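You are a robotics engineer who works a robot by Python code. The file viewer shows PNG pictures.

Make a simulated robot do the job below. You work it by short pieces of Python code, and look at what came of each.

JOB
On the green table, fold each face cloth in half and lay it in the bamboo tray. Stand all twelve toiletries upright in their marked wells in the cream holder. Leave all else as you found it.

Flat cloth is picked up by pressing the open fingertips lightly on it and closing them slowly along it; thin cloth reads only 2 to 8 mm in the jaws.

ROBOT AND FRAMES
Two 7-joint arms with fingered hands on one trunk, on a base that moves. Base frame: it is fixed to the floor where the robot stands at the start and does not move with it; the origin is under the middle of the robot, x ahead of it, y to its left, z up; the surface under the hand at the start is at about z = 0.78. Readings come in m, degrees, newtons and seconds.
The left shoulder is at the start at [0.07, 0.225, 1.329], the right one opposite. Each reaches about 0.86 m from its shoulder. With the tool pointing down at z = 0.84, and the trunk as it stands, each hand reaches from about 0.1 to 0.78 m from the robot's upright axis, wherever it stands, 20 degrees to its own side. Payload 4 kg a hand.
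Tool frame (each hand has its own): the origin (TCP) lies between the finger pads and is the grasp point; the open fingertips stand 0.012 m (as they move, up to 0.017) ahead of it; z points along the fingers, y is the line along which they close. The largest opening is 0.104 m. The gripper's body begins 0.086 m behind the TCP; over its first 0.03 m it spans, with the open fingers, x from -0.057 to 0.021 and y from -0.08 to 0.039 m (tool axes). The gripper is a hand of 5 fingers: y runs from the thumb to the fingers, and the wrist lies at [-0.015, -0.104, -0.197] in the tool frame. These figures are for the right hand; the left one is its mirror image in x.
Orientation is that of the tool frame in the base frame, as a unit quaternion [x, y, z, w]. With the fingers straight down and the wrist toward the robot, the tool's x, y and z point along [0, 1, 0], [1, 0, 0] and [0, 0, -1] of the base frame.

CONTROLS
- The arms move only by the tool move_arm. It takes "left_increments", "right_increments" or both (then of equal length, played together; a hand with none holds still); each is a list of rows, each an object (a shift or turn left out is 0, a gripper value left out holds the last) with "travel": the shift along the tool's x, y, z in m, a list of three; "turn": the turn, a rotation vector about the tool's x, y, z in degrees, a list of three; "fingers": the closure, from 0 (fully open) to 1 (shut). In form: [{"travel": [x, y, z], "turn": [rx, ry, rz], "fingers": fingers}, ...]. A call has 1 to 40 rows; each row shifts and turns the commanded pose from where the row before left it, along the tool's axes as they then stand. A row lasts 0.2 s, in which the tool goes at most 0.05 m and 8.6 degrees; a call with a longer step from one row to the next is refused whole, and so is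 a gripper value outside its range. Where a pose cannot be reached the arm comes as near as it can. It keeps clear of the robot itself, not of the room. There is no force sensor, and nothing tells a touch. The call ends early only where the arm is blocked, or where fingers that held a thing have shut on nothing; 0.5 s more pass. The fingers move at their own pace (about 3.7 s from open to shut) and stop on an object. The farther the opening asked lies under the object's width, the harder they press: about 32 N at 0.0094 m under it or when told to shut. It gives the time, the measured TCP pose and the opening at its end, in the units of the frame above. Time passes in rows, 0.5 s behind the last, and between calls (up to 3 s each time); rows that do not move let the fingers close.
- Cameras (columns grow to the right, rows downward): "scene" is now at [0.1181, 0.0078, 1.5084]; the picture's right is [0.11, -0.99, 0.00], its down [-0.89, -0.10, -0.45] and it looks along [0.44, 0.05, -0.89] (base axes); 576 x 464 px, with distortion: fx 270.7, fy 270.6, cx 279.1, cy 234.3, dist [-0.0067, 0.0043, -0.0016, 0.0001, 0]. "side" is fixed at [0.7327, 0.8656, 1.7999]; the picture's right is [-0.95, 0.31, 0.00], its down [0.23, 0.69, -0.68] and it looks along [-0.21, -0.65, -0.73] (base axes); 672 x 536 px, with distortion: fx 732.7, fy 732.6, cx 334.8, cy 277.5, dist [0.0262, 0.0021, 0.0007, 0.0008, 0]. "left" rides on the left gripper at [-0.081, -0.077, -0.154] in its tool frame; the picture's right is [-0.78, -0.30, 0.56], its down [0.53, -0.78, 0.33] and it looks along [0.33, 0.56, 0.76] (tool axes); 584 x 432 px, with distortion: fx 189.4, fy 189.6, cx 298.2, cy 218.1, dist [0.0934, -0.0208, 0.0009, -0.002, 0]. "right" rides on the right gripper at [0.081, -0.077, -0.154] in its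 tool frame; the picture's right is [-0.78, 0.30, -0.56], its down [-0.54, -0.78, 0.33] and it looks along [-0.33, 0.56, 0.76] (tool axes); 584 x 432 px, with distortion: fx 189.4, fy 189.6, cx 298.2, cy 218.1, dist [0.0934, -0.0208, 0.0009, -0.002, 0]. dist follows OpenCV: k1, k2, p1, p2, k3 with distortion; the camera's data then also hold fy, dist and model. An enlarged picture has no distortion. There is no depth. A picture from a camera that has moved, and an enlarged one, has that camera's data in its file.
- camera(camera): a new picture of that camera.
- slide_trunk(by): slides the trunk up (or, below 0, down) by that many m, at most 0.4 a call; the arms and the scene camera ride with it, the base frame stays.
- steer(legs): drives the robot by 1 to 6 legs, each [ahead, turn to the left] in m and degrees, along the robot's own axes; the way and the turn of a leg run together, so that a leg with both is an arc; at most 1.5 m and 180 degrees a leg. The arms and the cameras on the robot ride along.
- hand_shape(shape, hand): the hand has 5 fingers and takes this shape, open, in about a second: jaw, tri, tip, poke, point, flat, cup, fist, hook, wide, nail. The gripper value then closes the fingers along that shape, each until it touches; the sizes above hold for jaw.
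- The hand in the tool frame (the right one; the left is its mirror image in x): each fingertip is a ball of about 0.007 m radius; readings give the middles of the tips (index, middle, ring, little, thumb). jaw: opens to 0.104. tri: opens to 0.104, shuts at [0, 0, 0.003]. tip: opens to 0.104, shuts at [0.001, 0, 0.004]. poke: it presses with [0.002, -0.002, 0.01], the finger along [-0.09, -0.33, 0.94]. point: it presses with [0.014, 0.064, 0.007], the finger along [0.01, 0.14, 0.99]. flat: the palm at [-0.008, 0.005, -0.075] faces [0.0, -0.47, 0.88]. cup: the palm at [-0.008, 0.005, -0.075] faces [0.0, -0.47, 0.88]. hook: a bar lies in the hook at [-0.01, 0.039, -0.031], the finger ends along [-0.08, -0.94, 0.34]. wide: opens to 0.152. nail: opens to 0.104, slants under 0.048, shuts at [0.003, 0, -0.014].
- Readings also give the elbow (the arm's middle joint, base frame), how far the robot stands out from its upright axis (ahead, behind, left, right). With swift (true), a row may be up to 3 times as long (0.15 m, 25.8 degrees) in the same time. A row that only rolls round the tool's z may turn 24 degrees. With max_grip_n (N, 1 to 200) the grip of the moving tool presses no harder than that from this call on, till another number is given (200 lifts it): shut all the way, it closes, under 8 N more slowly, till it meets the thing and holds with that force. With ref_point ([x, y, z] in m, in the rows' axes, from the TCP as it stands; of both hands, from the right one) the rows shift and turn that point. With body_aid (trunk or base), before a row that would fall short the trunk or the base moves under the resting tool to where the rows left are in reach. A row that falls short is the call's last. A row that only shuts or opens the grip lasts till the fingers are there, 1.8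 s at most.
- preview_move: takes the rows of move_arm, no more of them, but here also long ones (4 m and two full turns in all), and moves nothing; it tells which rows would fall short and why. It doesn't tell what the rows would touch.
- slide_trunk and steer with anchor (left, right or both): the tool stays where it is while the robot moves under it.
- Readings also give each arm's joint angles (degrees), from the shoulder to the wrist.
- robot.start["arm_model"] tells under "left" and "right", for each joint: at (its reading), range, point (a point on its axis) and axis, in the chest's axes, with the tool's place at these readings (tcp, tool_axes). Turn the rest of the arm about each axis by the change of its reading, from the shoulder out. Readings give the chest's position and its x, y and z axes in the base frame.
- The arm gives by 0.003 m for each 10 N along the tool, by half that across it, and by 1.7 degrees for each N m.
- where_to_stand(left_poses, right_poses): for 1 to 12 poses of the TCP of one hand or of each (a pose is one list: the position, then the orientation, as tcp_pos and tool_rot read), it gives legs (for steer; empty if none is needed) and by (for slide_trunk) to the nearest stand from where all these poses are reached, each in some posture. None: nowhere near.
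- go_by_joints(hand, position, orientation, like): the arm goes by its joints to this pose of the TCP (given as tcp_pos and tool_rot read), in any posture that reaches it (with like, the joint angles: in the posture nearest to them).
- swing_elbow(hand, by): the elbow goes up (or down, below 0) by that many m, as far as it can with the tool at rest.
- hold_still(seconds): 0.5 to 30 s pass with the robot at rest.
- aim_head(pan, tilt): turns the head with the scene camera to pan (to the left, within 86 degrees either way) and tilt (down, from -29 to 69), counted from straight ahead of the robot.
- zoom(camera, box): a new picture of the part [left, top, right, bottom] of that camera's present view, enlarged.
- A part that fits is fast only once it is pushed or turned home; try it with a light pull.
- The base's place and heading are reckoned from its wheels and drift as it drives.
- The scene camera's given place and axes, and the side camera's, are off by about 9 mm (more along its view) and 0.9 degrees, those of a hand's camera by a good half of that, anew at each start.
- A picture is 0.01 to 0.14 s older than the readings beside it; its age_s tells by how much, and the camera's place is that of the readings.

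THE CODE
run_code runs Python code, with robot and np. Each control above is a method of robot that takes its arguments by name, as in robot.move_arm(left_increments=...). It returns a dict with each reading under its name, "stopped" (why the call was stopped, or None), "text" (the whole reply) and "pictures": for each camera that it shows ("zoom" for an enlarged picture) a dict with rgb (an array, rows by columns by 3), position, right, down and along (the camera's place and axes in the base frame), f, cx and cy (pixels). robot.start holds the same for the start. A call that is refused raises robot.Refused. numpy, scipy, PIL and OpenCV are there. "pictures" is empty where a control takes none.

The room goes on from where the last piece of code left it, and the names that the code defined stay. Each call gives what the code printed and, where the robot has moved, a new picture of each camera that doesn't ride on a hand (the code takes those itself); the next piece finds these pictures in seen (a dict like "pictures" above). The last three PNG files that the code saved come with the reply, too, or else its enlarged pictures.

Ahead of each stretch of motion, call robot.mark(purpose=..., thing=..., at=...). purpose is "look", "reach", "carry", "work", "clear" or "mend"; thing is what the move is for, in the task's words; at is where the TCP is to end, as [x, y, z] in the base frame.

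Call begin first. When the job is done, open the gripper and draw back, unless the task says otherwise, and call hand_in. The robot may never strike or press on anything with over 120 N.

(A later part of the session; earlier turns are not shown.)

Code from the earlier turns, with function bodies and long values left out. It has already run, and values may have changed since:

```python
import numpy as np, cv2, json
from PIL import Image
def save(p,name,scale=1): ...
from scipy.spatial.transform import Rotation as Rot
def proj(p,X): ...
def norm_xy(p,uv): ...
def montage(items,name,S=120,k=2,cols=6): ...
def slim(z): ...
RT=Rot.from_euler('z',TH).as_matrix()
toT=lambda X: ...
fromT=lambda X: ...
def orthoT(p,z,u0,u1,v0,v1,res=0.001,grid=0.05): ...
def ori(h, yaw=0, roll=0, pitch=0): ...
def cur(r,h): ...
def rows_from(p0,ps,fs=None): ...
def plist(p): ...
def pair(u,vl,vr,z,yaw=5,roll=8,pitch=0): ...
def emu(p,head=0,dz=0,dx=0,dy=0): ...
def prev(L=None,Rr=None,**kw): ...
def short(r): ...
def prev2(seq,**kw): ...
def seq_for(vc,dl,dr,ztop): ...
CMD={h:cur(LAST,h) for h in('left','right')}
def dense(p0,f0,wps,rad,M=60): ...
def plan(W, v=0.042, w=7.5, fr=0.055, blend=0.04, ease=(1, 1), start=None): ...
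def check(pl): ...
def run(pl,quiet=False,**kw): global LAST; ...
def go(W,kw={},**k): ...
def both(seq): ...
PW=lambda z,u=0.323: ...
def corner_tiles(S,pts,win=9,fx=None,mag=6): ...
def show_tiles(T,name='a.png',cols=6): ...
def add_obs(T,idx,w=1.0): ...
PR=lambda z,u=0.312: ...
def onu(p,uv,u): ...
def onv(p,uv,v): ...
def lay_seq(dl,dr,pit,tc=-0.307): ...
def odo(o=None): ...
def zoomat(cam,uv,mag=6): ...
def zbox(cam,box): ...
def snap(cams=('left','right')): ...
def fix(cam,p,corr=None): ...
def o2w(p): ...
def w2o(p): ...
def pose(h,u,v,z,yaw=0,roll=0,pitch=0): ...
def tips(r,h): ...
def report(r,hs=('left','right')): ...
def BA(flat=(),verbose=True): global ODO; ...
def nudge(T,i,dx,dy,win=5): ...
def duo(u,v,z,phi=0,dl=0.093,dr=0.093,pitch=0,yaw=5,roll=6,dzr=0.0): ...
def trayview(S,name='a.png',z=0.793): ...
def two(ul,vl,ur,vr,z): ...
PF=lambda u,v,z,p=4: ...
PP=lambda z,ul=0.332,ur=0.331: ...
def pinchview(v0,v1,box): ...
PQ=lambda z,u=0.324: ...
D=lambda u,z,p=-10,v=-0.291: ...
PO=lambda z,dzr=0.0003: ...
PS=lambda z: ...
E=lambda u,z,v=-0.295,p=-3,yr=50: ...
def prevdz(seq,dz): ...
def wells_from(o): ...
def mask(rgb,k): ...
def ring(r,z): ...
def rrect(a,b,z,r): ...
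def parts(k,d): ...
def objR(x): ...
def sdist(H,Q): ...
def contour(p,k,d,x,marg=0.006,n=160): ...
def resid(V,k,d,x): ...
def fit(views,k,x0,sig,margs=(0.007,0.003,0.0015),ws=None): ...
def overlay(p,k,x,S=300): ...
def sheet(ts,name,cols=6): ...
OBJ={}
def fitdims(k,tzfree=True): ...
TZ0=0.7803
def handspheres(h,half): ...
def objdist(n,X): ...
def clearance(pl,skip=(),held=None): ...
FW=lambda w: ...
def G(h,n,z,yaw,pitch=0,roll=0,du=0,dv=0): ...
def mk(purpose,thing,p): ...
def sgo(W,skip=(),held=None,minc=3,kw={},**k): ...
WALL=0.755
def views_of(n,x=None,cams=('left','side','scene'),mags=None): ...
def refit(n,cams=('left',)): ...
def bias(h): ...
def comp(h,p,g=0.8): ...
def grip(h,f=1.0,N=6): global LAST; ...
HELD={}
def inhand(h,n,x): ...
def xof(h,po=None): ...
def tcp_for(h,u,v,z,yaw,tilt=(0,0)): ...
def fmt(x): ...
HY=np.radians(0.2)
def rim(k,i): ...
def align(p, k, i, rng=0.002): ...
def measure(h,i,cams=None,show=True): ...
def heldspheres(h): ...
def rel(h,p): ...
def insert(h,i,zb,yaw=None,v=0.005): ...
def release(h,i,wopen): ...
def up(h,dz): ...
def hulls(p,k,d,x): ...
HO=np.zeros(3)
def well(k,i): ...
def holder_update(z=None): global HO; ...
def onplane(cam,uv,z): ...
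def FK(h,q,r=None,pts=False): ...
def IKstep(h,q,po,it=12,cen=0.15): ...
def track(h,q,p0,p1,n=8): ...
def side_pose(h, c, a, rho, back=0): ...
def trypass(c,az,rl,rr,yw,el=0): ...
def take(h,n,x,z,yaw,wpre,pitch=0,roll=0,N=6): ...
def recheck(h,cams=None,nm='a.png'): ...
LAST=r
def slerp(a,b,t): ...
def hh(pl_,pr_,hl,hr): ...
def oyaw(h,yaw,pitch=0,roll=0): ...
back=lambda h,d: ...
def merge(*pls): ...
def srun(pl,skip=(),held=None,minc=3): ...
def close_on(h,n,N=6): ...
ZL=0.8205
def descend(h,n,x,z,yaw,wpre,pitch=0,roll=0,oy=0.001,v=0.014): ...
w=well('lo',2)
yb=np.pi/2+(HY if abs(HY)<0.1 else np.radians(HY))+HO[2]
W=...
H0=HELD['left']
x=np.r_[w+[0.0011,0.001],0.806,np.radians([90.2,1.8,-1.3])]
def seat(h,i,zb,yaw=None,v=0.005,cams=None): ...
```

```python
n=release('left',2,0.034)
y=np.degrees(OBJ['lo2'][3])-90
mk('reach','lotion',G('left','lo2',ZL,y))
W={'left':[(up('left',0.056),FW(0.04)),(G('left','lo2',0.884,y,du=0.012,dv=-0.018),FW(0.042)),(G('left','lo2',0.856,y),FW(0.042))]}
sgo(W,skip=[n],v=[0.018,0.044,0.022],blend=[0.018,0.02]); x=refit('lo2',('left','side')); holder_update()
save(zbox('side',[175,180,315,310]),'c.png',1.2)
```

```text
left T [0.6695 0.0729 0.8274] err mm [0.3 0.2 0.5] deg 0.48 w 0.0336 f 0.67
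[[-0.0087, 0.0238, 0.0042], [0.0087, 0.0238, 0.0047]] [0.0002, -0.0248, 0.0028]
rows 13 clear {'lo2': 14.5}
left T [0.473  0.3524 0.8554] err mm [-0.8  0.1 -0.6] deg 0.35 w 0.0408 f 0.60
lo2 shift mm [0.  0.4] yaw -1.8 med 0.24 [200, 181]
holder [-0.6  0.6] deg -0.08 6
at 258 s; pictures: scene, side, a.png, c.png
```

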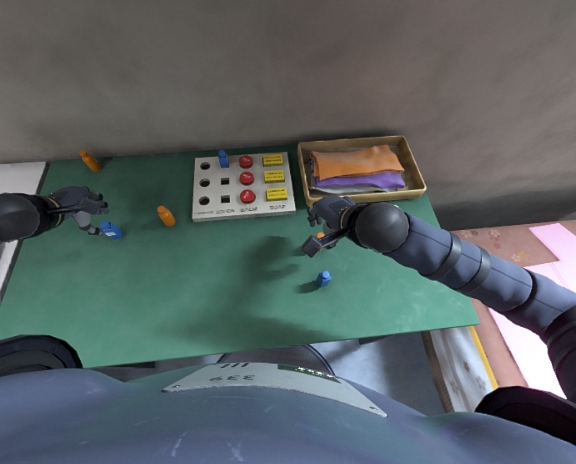

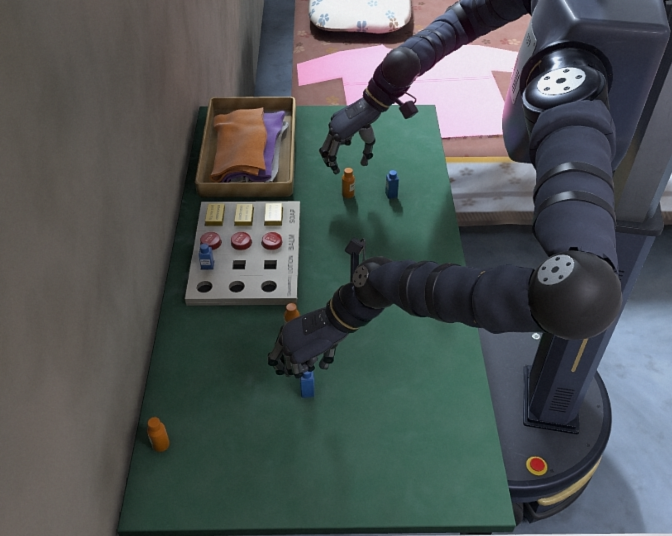

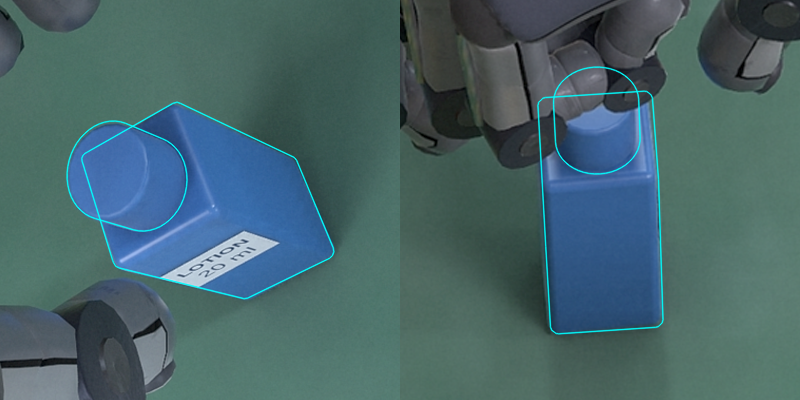

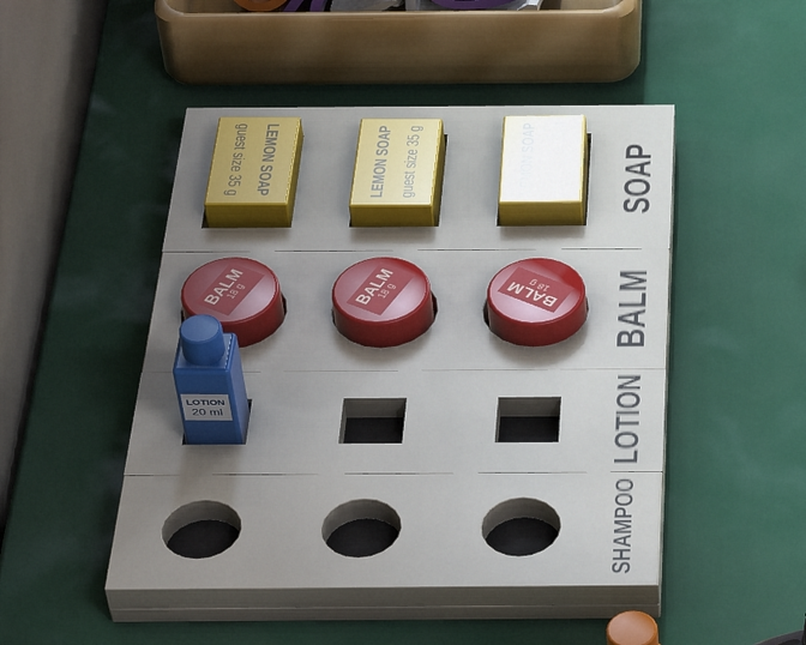

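```python
y=np.degrees(x[3])-90
descend('left','lo2',x,ZL,y,0.032,oy=0.0013)
x=close_on('left','lo2');Image.open('a.png').save('b.png')
assert 0.015<LAST['left_gripper_width']<0.023 and np.hypot(x[4],x[5])<0.08
w=well('lo',1);yb=np.pi/2+HY+HO[2]
mk('carry','lotion',tcp_for('left',*w,0.7875,yb))
W={'left':[(tcp_for('left',x[0]+0.006,x[1]-0.005,0.83,x[3]),None),(tcp_for('left',0.582,0.225,0.835,yb),None),(tcp_for('left',w[0]-0.001,w[1]+0.01,0.826,yb),None),(tcp_for('left',*w,0.8045,yb),None)]}
sgo(W,skip=['lo2'],held=heldspheres('left'),v=[0.018,0.04,0.04,0.012],blend=[0.025,0.06,0.015]); x=measure('left',1,('left','side'));print(HELD['left'][1])
```

```text
rows 4 clear {}
left T [0.4752 0.3528 0.8211] err mm [-0.4  0.2  0.1] deg 0.20 w 0.032 f 0.69
left T [0.4753 0.3529 0.821 ] err mm [-0.4  0.3  0. ] deg 0.38 w 0.0184 f 1.00
[[-0.0093, 0.0158, 0.0036], [0.0074, 0.0149, 0.0038]] [0.0003, -0.0183, 0.0027]
lo2 [0.474  0.3525 0.7801] yaw 95.3 tilt [-0.4  1.5] shift [ 0.2 -0.2 -0.2] med 0.08 [195]
[-0.0004 -0.0015  0.0409]
rows 13 clear {}
left T [0.6089 0.0726 0.8459] err mm [-0.2 -0.2  0.5] deg 0.52 w 0.018 f 1.00
   left holder shift [-0.  -0.1] 102 0.13
   side holder shift [-0. -0.] 246 0.07
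lo2 [0.6086 0.0733 0.8066] yaw 94.2 tilt [ 1.4 -1.7] vs expected [-0.2  1.   1.6] off well [-0.2  0.6] med 0.23 [166, 191]
[ 0.00057948 -0.00167406  0.0393083 ]
at 264 s; pictures: scene, side, b.png, a.png
```

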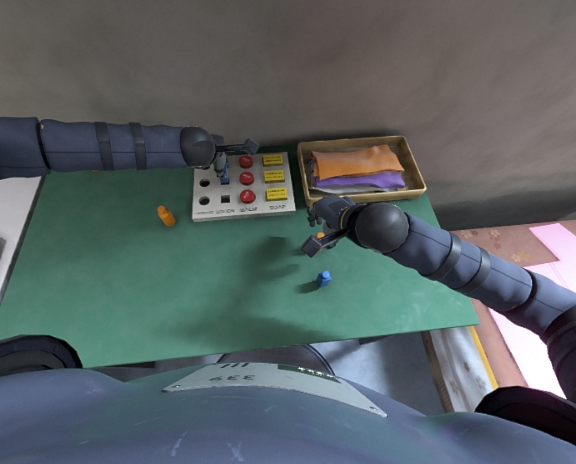

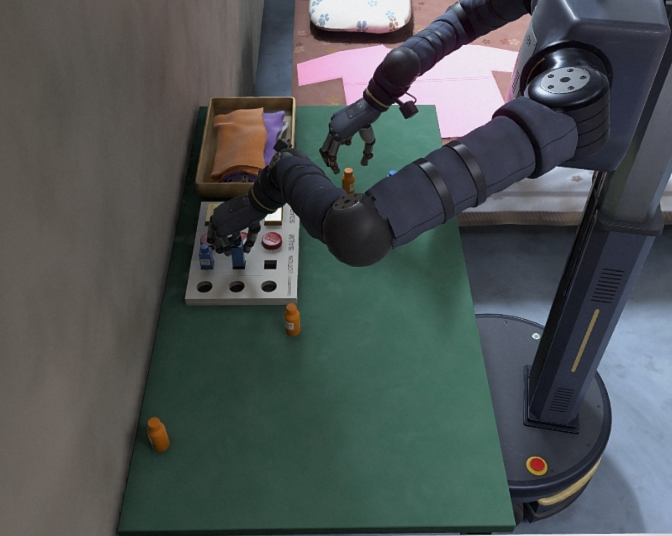

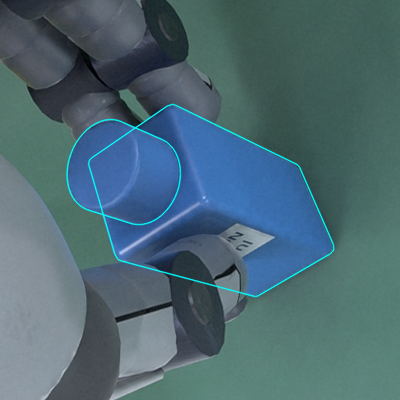

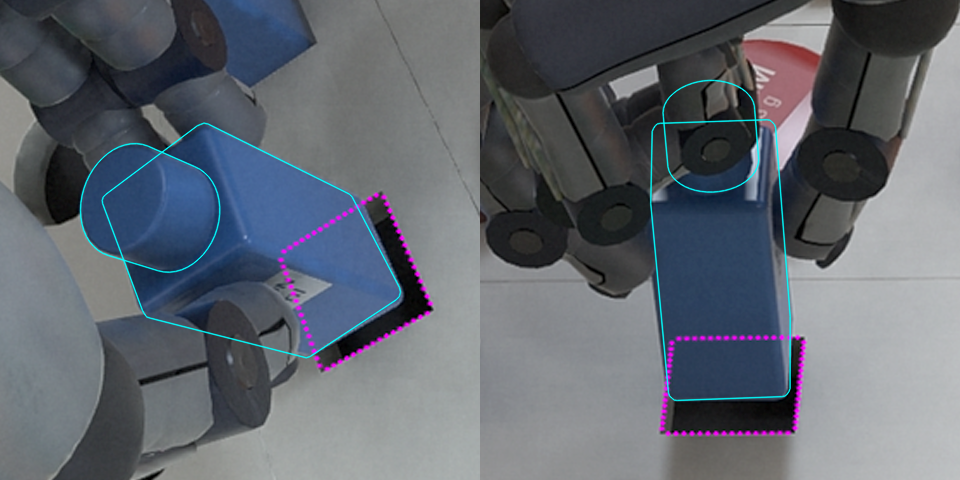

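```python
H0=HELD['left']
for cams in[('left',),('left','side','scene'),('left','side')]:
    HELD['left']=H0;x=measure('left',1,cams,show=True);x=measure('left',1,cams,show=True)
save(zbox('side',[222,240,254,274]),'c.png',1.3)
```

```text
left holder shift [-0.  -0.1] 104 0.13
lo2 [0.6088 0.0739 0.8051] yaw 93.4 tilt [ 1.3 -1. ] vs expected [ 0.3  0.6 -1.5] off well [0.1 1.2] med 0.15 [165]
   left holder shift [-0.  -0.1] 104 0.13
lo2 [0.6093 0.0742 0.8038] yaw 92.8 tilt [ 0.7 -0.4] vs expected [ 0.5  0.3 -1.3] off well [0.6 1.5] med 0.09 [173]
   left holder shift [-0.  -0.1] 104 0.13
   side holder shift [-0. -0.] 248 0.07
   scene holder shift [-0.3 -0.4] 238 0.14
lo2 [0.6091 0.0739 0.8061] yaw 95.5 tilt [ 1.9 -2. ] vs expected [ 0.5  0.7 -0.5] off well [0.3 1.3] med 0.28 [314, 170, 116]
   left holder shift [-0.1 -0.1] 101 0.08
   side holder shift [-0. -0.] 250 0.08
   scene holder shift [-0.2 -0.4] 238 0.15
lo2 [0.6093 0.074  0.8061] yaw 96.4 tilt [ 2.  -2.2] vs expected [0.2 0.1 0. ] off well [0.5 1.3] med 0.28 [318, 178, 117]
   left holder shift [-0.  -0.1] 103 0.14
   side holder shift [-0.  0.] 248 0.07
lo2 [0.6087 0.0735 0.8068] yaw 94.4 tilt [ 1.8 -2.1] vs expected [0.1 0.2 0.3] off well [-0.1  0.8] med 0.21 [168, 207]
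   left holder shift [-0.1 -0.1] 102 0.12
   side holder shift [-0. -0.] 247 0.08
lo2 [0.6096 0.0737 0.8071] yaw 95.9 tilt [ 2.1 -3.1] vs expected [0.9 0.2 0.2] off well [0.8 1. ] med 0.27 [170, 229]
at 264 s; pictures: a.png, c.png
```

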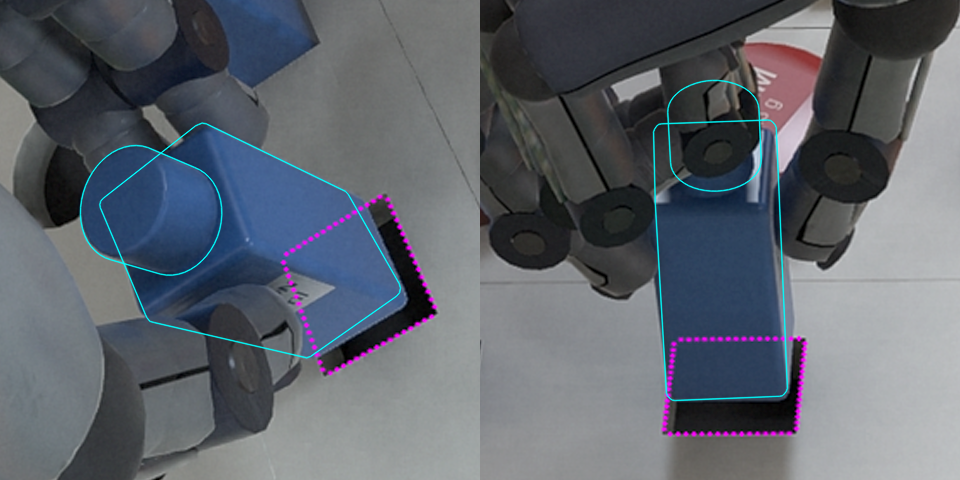

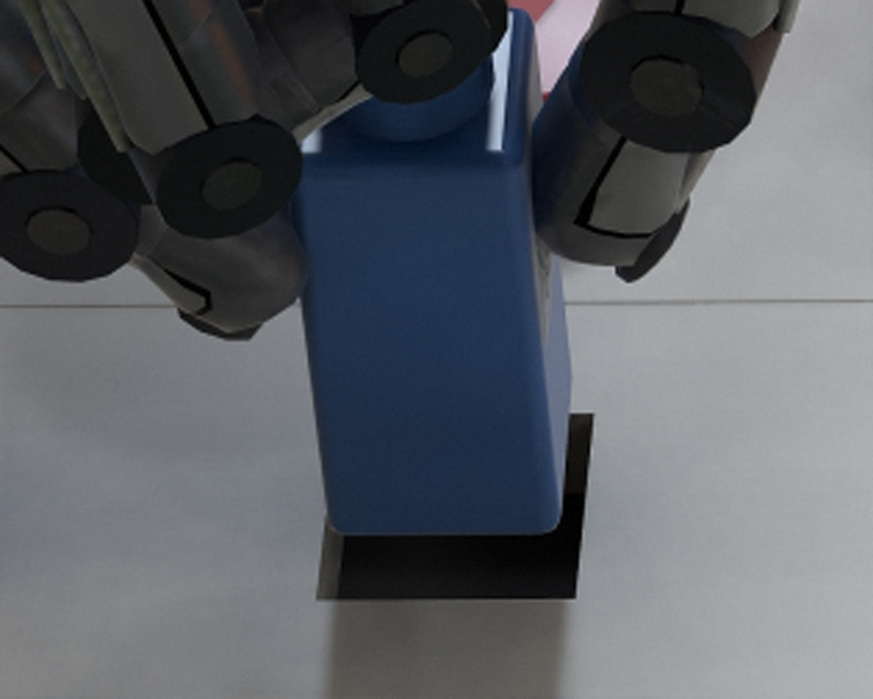

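```python
x=np.r_[w+[0.0003,0.001],0.805,np.radians([92,0.8,-0.5])];inhand('left','lo2',x)
print(clearance(plan({'left':[(tcp_for('left',*w,0.788,yb),FW(0.034))]}),['lo2']))
seat('left',1,0.788,yb,cams=('left',))
save(zbox('side',[222,240,254,274]),'c.png',1.0)
```

```text
{'lo1': 9.2}
left T [0.6096 0.0725 0.8288] err mm [0.6 0.1 0.4] deg 0.42 w 0.018 f 1.00
   left holder shift [-0.6 -1.1] 45 0.49
lo2 [0.6102 0.0745 0.7868] yaw 91.1 tilt [ 0.  -0.1] vs expected [ 0.7  1.2 -1.1] off well [1.5 1.8] med 0.18 [201]
give -0.1 mm in
at 266 s; pictures: scene, side, a.png, b.png, c.png
```

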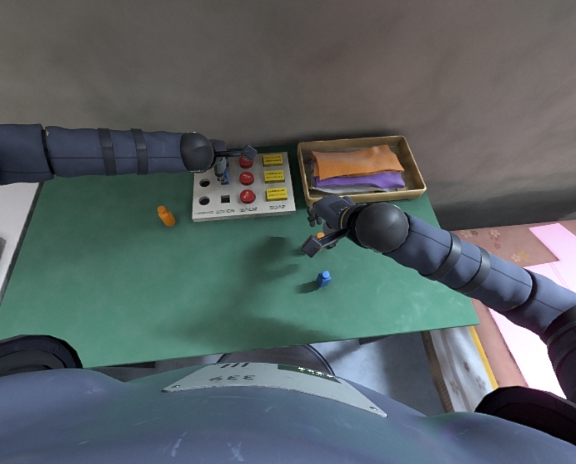

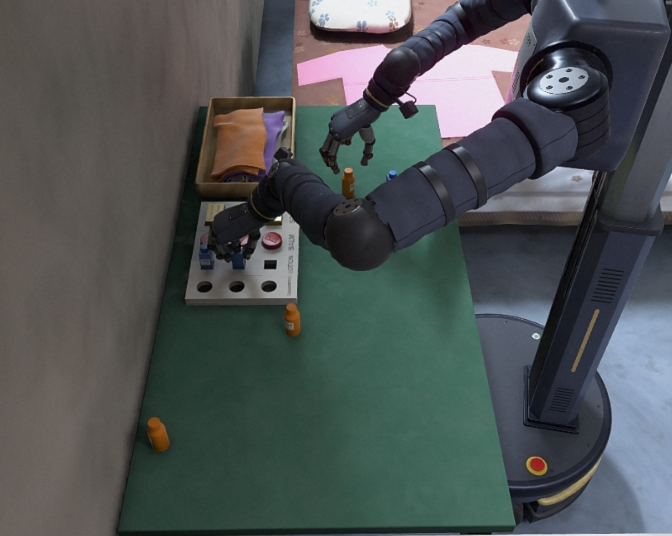

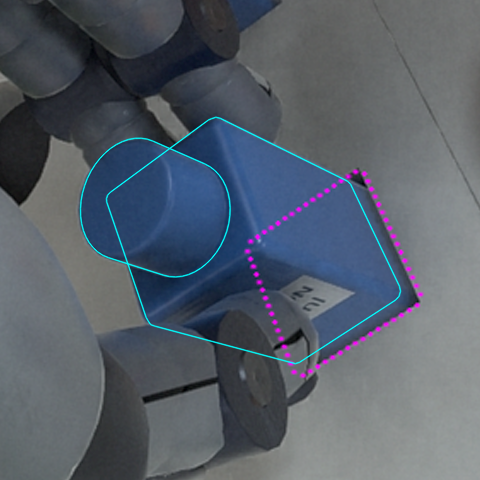

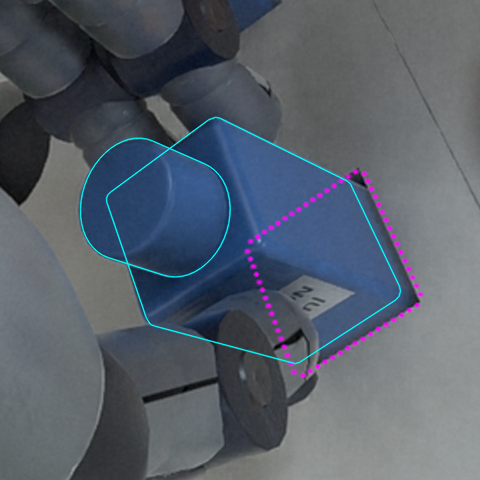

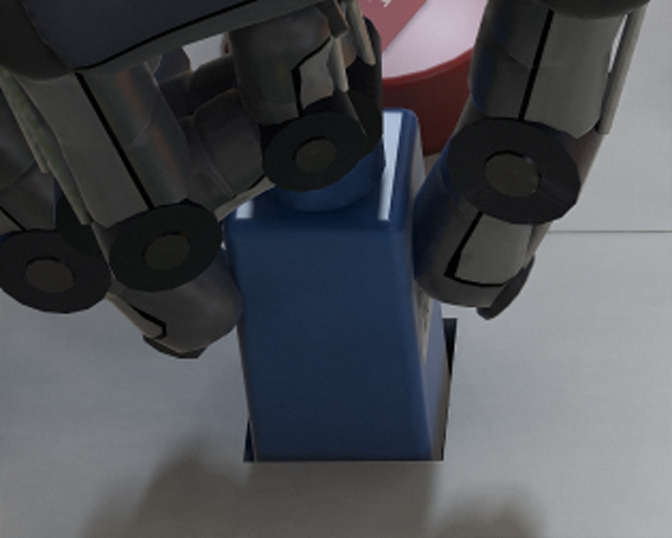

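```python
ZS=0.8195
def wallc(p,w):
    Sp=handspheres('left',0.007+0.052*(1-FW(w)));q,R=o2w(p);X=toT(q+R.apply(Sp[:,:3]));return round((WALL-X[:,0]-Sp[:,3]).min()*1000,1)
for pt in(0,-6,-8,-10,-14):
    print(pt,[(yw,wallc(G('left','sh1',ZS,yw,pt),0.036)) for yw in(-20,-10,0,10,20,30)])
for pt in(-8,-10):
  for yw in(0,10):
    print(short(robot.preview_move(left_increments=rows_from(CMD['left'],[up('left',0.05),G('left','sh1',0.885,yw,pt),G('left','sh1',ZS,yw,pt)]))))
save(zbox('side',[110,385,200,475]),'c.png',1.2)
```

```text
0 [(-20, np.float64(-0.5)), (-10, np.float64(-0.4)), (0, np.float64(1.0)), (10, np.float64(-0.4)), (20, np.float64(-0.5)), (30, np.float64(0.6))]
-6 [(-20, np.float64(3.6)), (-10, np.float64(3.9)), (0, np.float64(5.4)), (10, np.float64(3.9)), (20, np.float64(3.6)), (30, np.float64(4.5))]
-8 [(-20, np.float64(5.1)), (-10, np.float64(5.5)), (0, np.float64(7.0)), (10, np.float64(5.5)), (20, np.float64(5.1)), (30, np.float64(5.8))]
-10 [(-20, np.float64(6.6)), (-10, np.float64(7.1)), (0, np.float64(8.6)), (10, np.float64(7.1)), (20, np.float64(6.6)), (30, np.float64(7.2))]
-14 [(-20, np.float64(9.7)), (-10, np.float64(10.3)), (0, np.float64(11.9)), (10, np.float64(10.3)), (20, np.float64(9.7)), (30, np.float64(10.1))]
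every row is in reach
every row is in reach
every row is in reach
every row is in reach
at 266 s; pictures: scene, side, c.png
```

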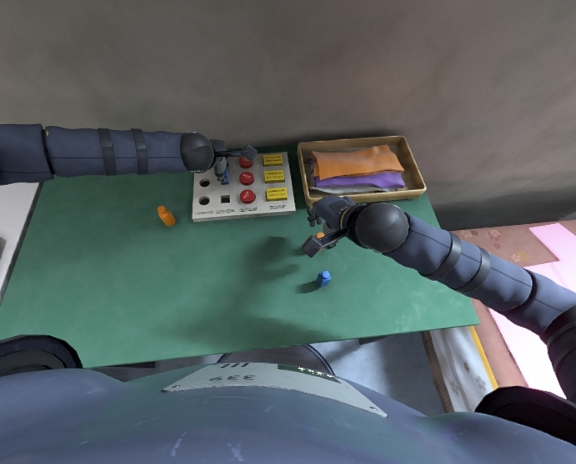

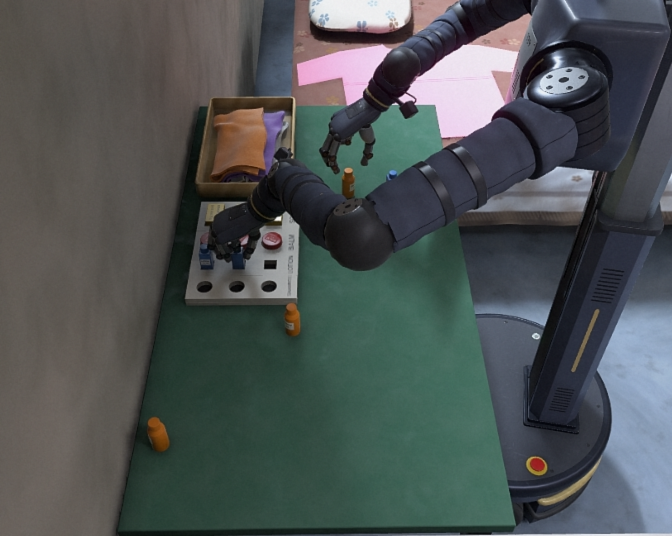

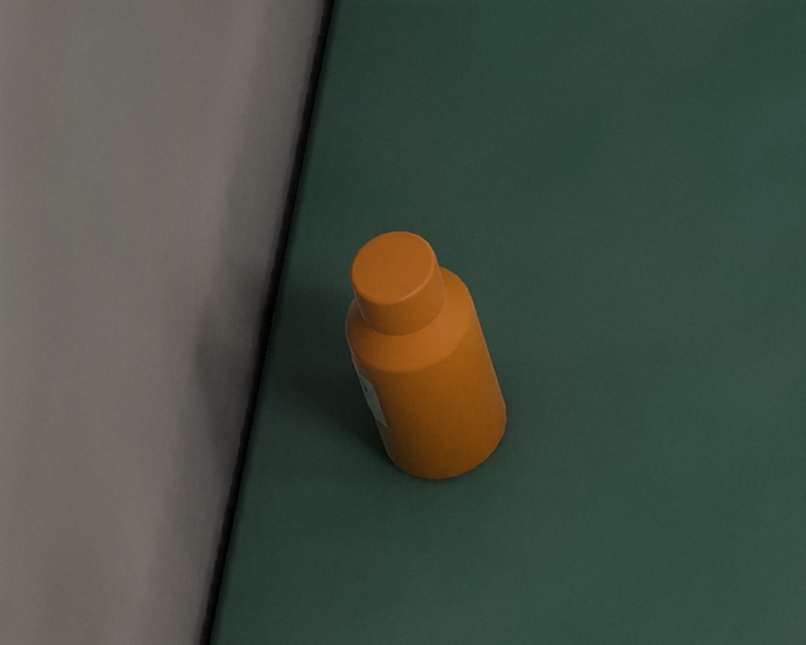

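```python
n=release('left',1,0.032)
y=0;pt=-10;ZS=0.8178
mk('reach','shampoo',G('left','sh1',ZS,y,pt))
W={'left':[(up('left',0.056),FW(0.034)),(G('left','sh1',0.886,y,pt,du=-0.012,dv=-0.02),FW(0.035)),(G('left','sh1',0.859,y,pt,du=-0.001),FW(0.035))]}
sgo(W,skip=[n],v=[0.018,0.044,0.02],blend=[0.018,0.02]); x=refit('sh1',('left','side')); holder_update()
save(zbox('side',[175,180,315,310]),'c.png',1.2);save(zbox('side',[100,340,220,460]),'b.png',1.2)
```

```text
left T [0.6096 0.0725 0.8289] err mm [0.6 0.1 0.5] deg 0.42 w 0.0316 f 0.69
[[-0.0089, 0.0236, 0.0046], [0.0089, 0.0235, 0.0039]] [0.0008, -0.0242, 0.0041]
rows 14 clear {'sh1': 8.2, 'lo1': 11.0, 'wall': 9.8}
left T [0.7001 0.4502 0.86  ] err mm [-2.  2.  1.] deg 0.52 w 0.0328 f 0.66
sh1 shift mm [0.4 0.6] yaw 0.0 med 0.22 [199, 177]
holder [-0.7  0.6] deg -0.10 5
at 270 s; pictures: scene, side, a.png, c.png, b.png
```

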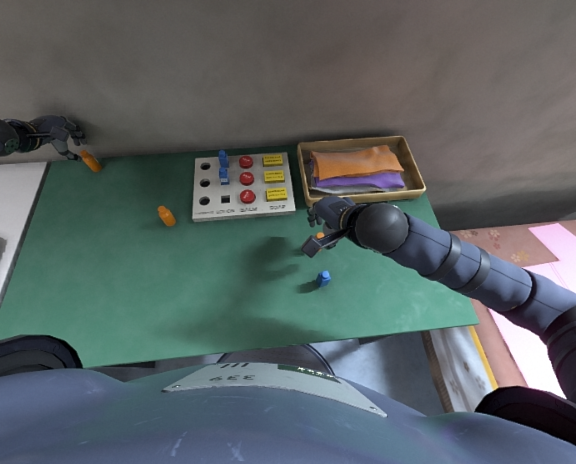

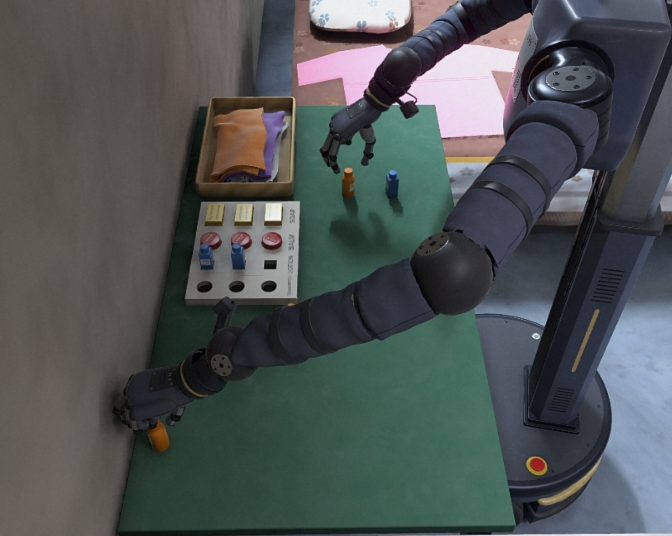

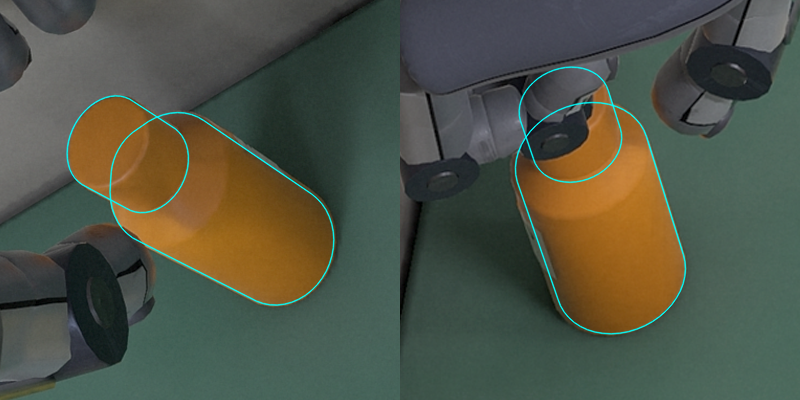

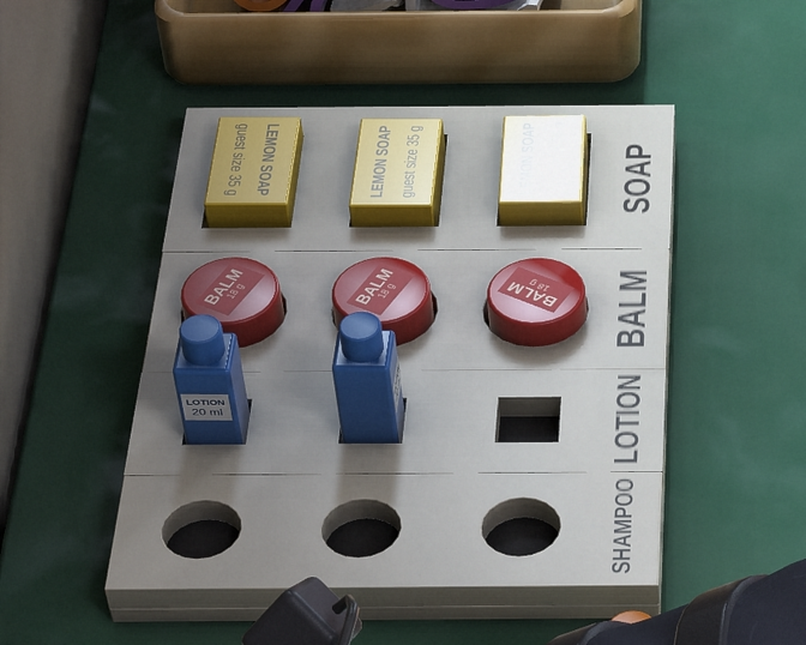

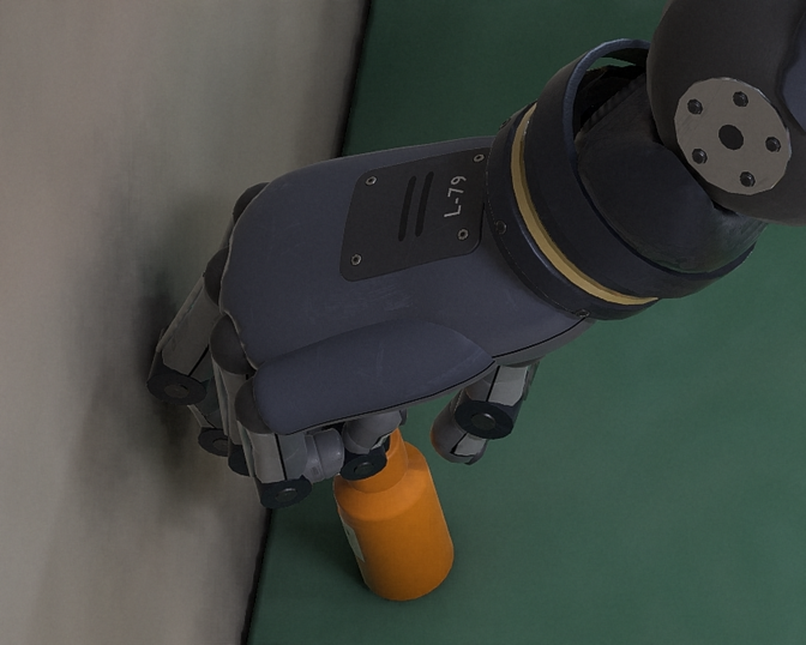

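```python
z=zbox('side',[104,392,148,436]);save(z,'b.png',1.4);p=fix('side',z)
im=p['rgb'].astype(np.uint8).copy()
q,R=o2w(cur(LAST,'left'));Sp=handspheres('left',0.024);X=q+R.apply(Sp[:,:3])
i=np.argmax(toT(X)[:,0]+Sp[:,3]);c=toT(X[i]);print(c,Sp[i])
for uu in(0.745,0.75,0.755,0.76):
    uv=proj(p,fromT(np.array([[uu,c[1]+0.02,c[2]],[uu,c[1]-0.03,c[2]]])));cv2.line(im,tuple(int(a) for a in uv[0]),tuple(int(a) for a in uv[1]),(0,255,255),1)
    uv=proj(p,fromT(np.array([[uu,0.40,TZ0],[uu,0.52,TZ0]])));cv2.line(im,tuple(int(a) for a in uv[0]),tuple(int(a) for a in uv[1]),(255,0,255),1)
Image.fromarray(np.clip(im*1.7,0,255).astype(np.uint8)).resize((1000,798)).save('a.png')
print(LAST['left_fingertips'],LAST['left_joint angles'])
save(zbox('scene',[45,100,115,175]),'c.png',1.4)
```

```text
[0.73256472 0.43830106 0.90661358] [-0.0117   0.04035 -0.04     0.01   ]
[[-0.0085, 0.0253, 0.0045], [0.0087, 0.0217, 0.0041], [0.0258, -0.0067, -0.0548], [0.0379, -0.0081, -0.0622], [0.0006, -0.0255, 0.0027]] [80.1, 68.9, -114.9, 67.4, 72.1, -11.4, 33.1]
at 270 s; pictures: b.png, a.png, c.png
```

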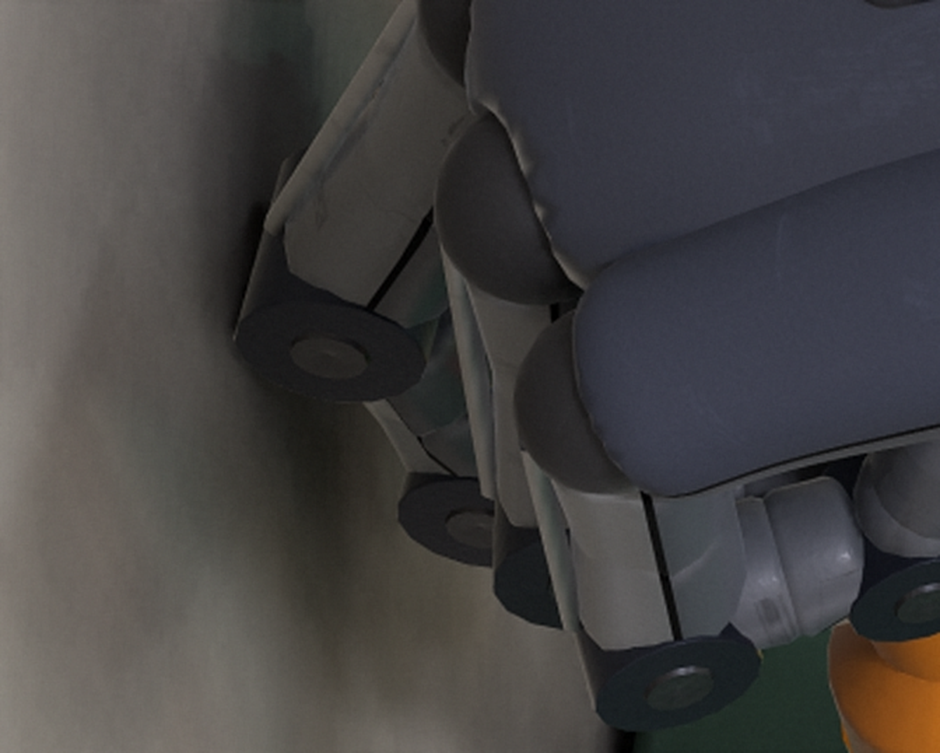

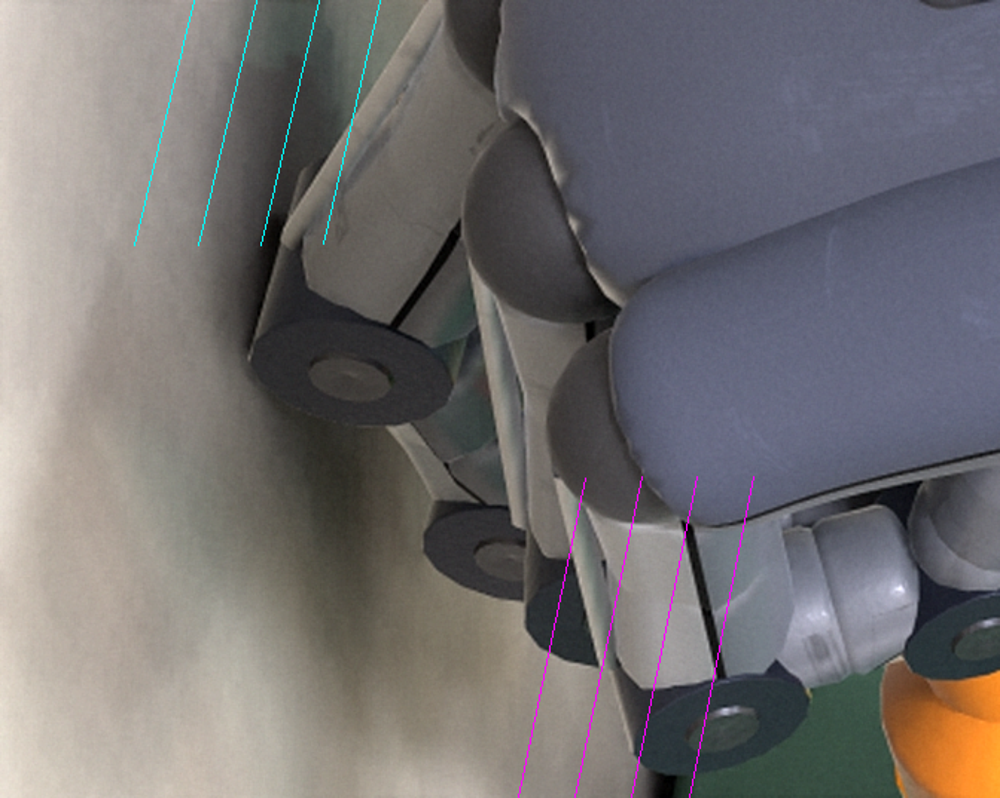

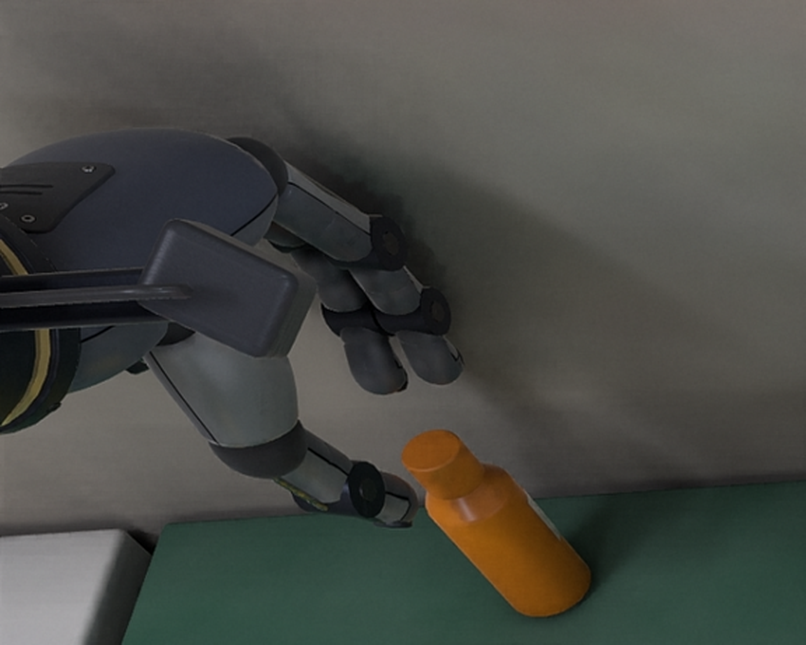

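```python
WALL=0.749
_hs=handspheres
def handspheres(h,half):
    P=_hs(h,half);s=1 if h=='left' else -1
    yy=0.040+0.55*(half-0.007)
    ex=np.array([[s*0.008,yy,-0.041,0.009],[s*0.016,yy,-0.041,0.009],[s*0.012,(yy+half+0.01)/2,-0.027,0.009],[s*0.012,(yy+0.032)/2,-0.06,0.01],
                 [-s*0.016,0.033+0.55*(half-0.007),-0.04,0.009],[-s*0.008,0.033+0.55*(half-0.007),-0.04,0.009]])
    return np.vstack([P,ex])
def pose2(h,u,v,z,yaw,lean):
    R=Rot.from_matrix(RT)*Rot.from_euler('y',lean,degrees=True)*Rot.from_matrix(RT).inv()*ori(h,yaw)
    return w2o((fromT([u,v,z]),R))
xs=x.copy();OBJ['sh1']=xs
print('now',wallc(cur(LAST,'left'),0.035))
def objc(p,w,n,h='left'):
    Sp=handspheres(h,0.007+0.052*(1-FW(w)));q,R=o2w(p);X=toT(q+R.apply(Sp[:,:3]));d=objdist(n,X)-Sp[:,3];m=Sp[:,2]<-0.022
    return round(d[m].min()*1000,1)
for ln in(-10,-14,-18,-22):
    print(ln,[(yw,float(wallc(pose2('left',*xs[:2],ZS,yw,ln),0.034)),float(objc(pose2('left',*xs[:2],ZS,yw,ln),0.034,'sh1'))) for yw in(-70,-50,0,20,30,40,50,60,70)])
for yw,ln in((40,-16),(50,-14),(60,-14),(60,-18)):
    print(yw,ln,short(robot.preview_move(left_increments=rows_from(CMD['left'],[pose2('left',xs[0]-0.01,xs[1],0.866,yw,ln),pose2('left',*xs[:2],ZS,yw,ln)]))))
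```

```text
now -1.5
-10 [(-70, -7.7, 5.4), (-50, -8.4, 5.9), (0, -5.0, 8.8), (20, -1.1, 10.3), (30, -0.5, 11.0), (40, 1.4, 11.7), (50, 4.6, 12.3), (60, 9.0, 12.8), (70, -2.8, 13.2)]
-14 [(-70, -4.2, 4.5), (-50, -5.0, 5.0), (0, -1.4, 8.9), (20, 2.3, 11.0), (30, 2.9, 11.8), (40, 4.7, 12.2), (50, 7.9, 12.9), (60, 12.2, 13.7), (70, 8.5, 14.7)]
-18 [(-70, -0.5, 3.9), (-50, -1.3, 4.3), (0, 2.3, 9.2), (20, 5.8, 9.8), (30, 6.4, 10.0), (40, 8.2, 10.6), (50, 11.3, 11.4), (60, 15.6, 12.5), (70, 19.8, 13.8)]
-22 [(-70, 3.3, 3.7), (-50, 2.6, 3.9), (0, 6.1, 8.6), (20, 9.5, 8.1), (30, 10.1, 8.4), (40, 11.9, 9.1), (50, 14.9, 10.1), (60, 18.0, 11.5), (70, 20.9, 13.0)]
40 -16 every row is in reach
50 -14 every row is in reach
60 -14 every row is in reach
60 -18 every row is in reach
at 270 s; pictures: scene, side
```

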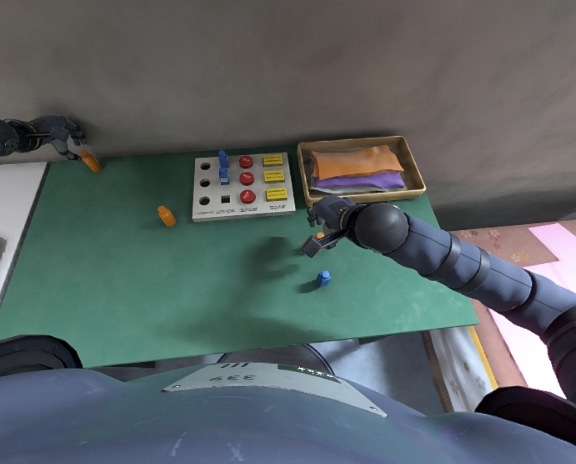

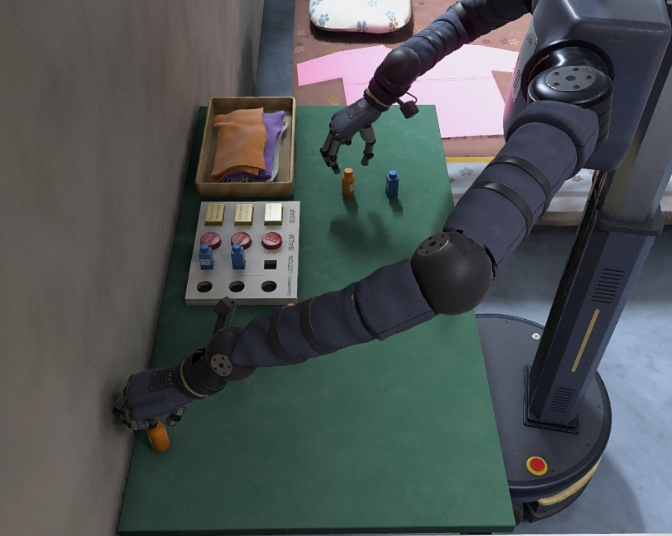

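```python
y=58;ln=-15
mk('mend','shampoo',pose2('left',*xs[:2],ZS,y,ln))
W={'left':[(pose2('left',xs[0]-0.011,xs[1],0.866,8,-14),None),(pose2('left',xs[0]-0.006,xs[1],0.864,40,ln),None),(pose2('left',xs[0]-0.0005,xs[1],0.856,y,ln),None)]}
pl=plan(W,v=0.012,blend=0.004);print(clearance(pl),[float(wallc(p,0.035)) for p in pl['left'][0]])
r=srun(pl,minc=-5);print(r['left_fingertips'])
x=refit('sh1',('left',));save(zbox('side',[100,340,220,460]),'b.png',1.2)
```

```text
{'sh1': 7.0, 'wall': -0.6} [2.1, 9.7, 11.6, 11.0, 10.7, 10.9, 11.4, 11.9, 12.5]
rows 9 clear {'sh1': 7.0, 'wall': -0.6}
left T [0.7022 0.4498 0.856 ] err mm [-0.8  0.9  0. ] deg 0.49 w 0.0348 f 0.66
[[-0.0085, 0.0253, 0.0045], [0.0095, 0.0244, 0.0041], [0.0258, -0.0067, -0.0548], [0.0379, -0.0081, -0.0622], [0.0006, -0.0255, 0.0027]]
sh1 shift mm [-0.3 -0.8] yaw 0.0 med 0.10 [215]
at 273 s; pictures: scene, side, a.png, b.png
```

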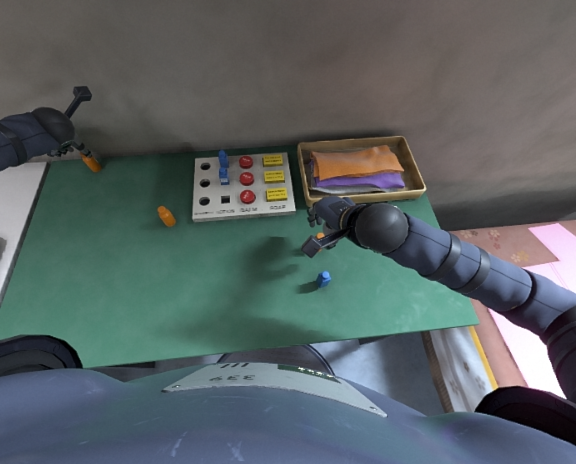

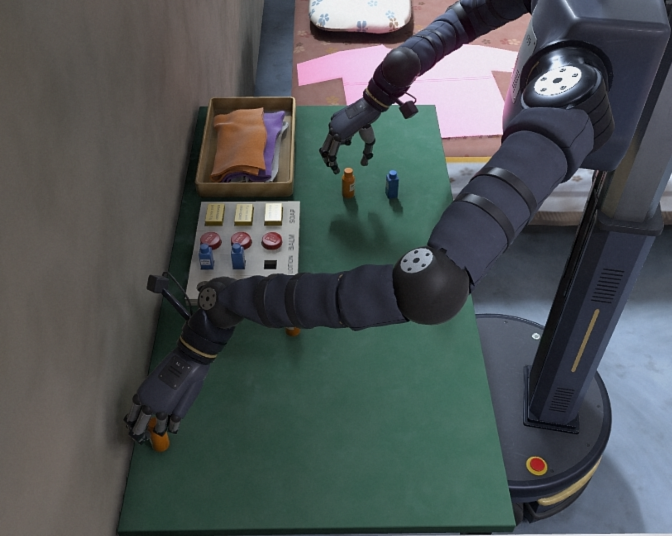

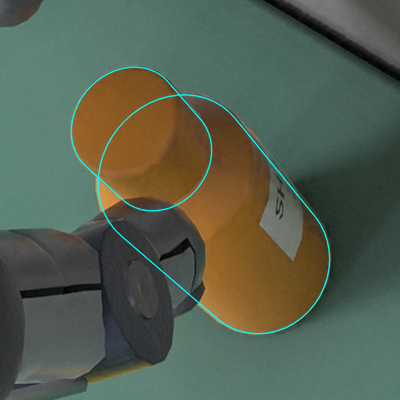

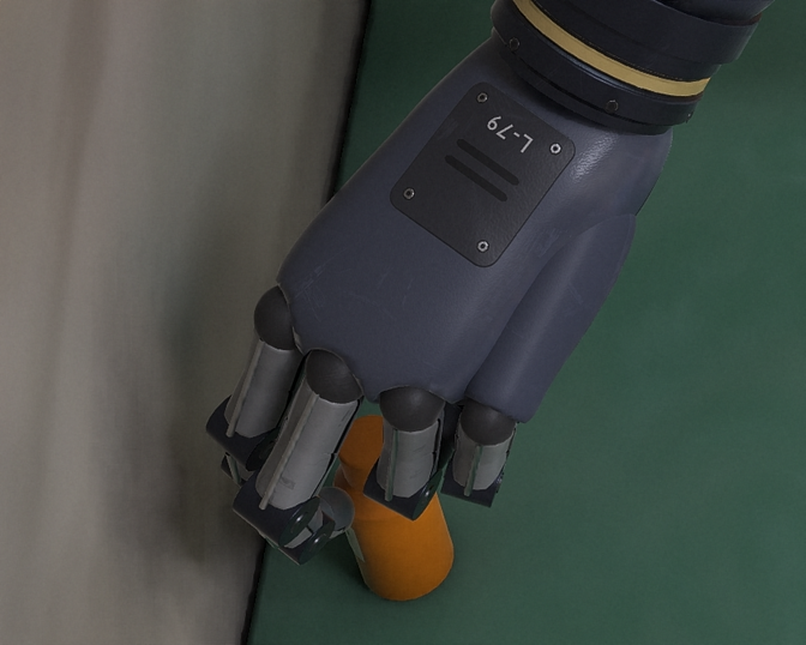

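```python
OBJ['sh1']=x
P=pose2('left',x[0]-0.0009,x[1],ZS,y,ln);mk('reach','shampoo',P)
r=sgo({'left':[(comp('left',P),FW(0.032))]},skip=['sh1'],v=0.013);print(r['left_fingertips'])
x=close_on('left','sh1');save(zbox('side',[100,360,220,480]),'b.png',1.2)
```

```text
rows 4 clear {'wall': 12.5}
left T [0.7015 0.4483 0.8184] err mm [-1.5  0.9  0.6] deg 0.40 w 0.0328 f 0.69
[[-0.0085, 0.0245, 0.0038], [0.0082, 0.0239, 0.0034], [0.0258, -0.0067, -0.0548], [0.0379, -0.0081, -0.0622], [-0.0007, -0.0238, 0.0031]]
left T [0.7016 0.4483 0.8183] err mm [-1.4  1.   0.5] deg 0.40 w 0.02 f 1.00
[[-0.0092, 0.0167, 0.0048], [0.0094, 0.0171, 0.0041]] [0.0001, -0.0195, 0.0026]
sh1 [0.7038 0.4489 0.7799] yaw -0.0 tilt [ 0.5 -0.3] shift [ 0.6  0.8 -0.4] med 0.16 [170]
[ 0.007  -0.0039  0.0377]
at 275 s; pictures: scene, side, a.png, b.png
```

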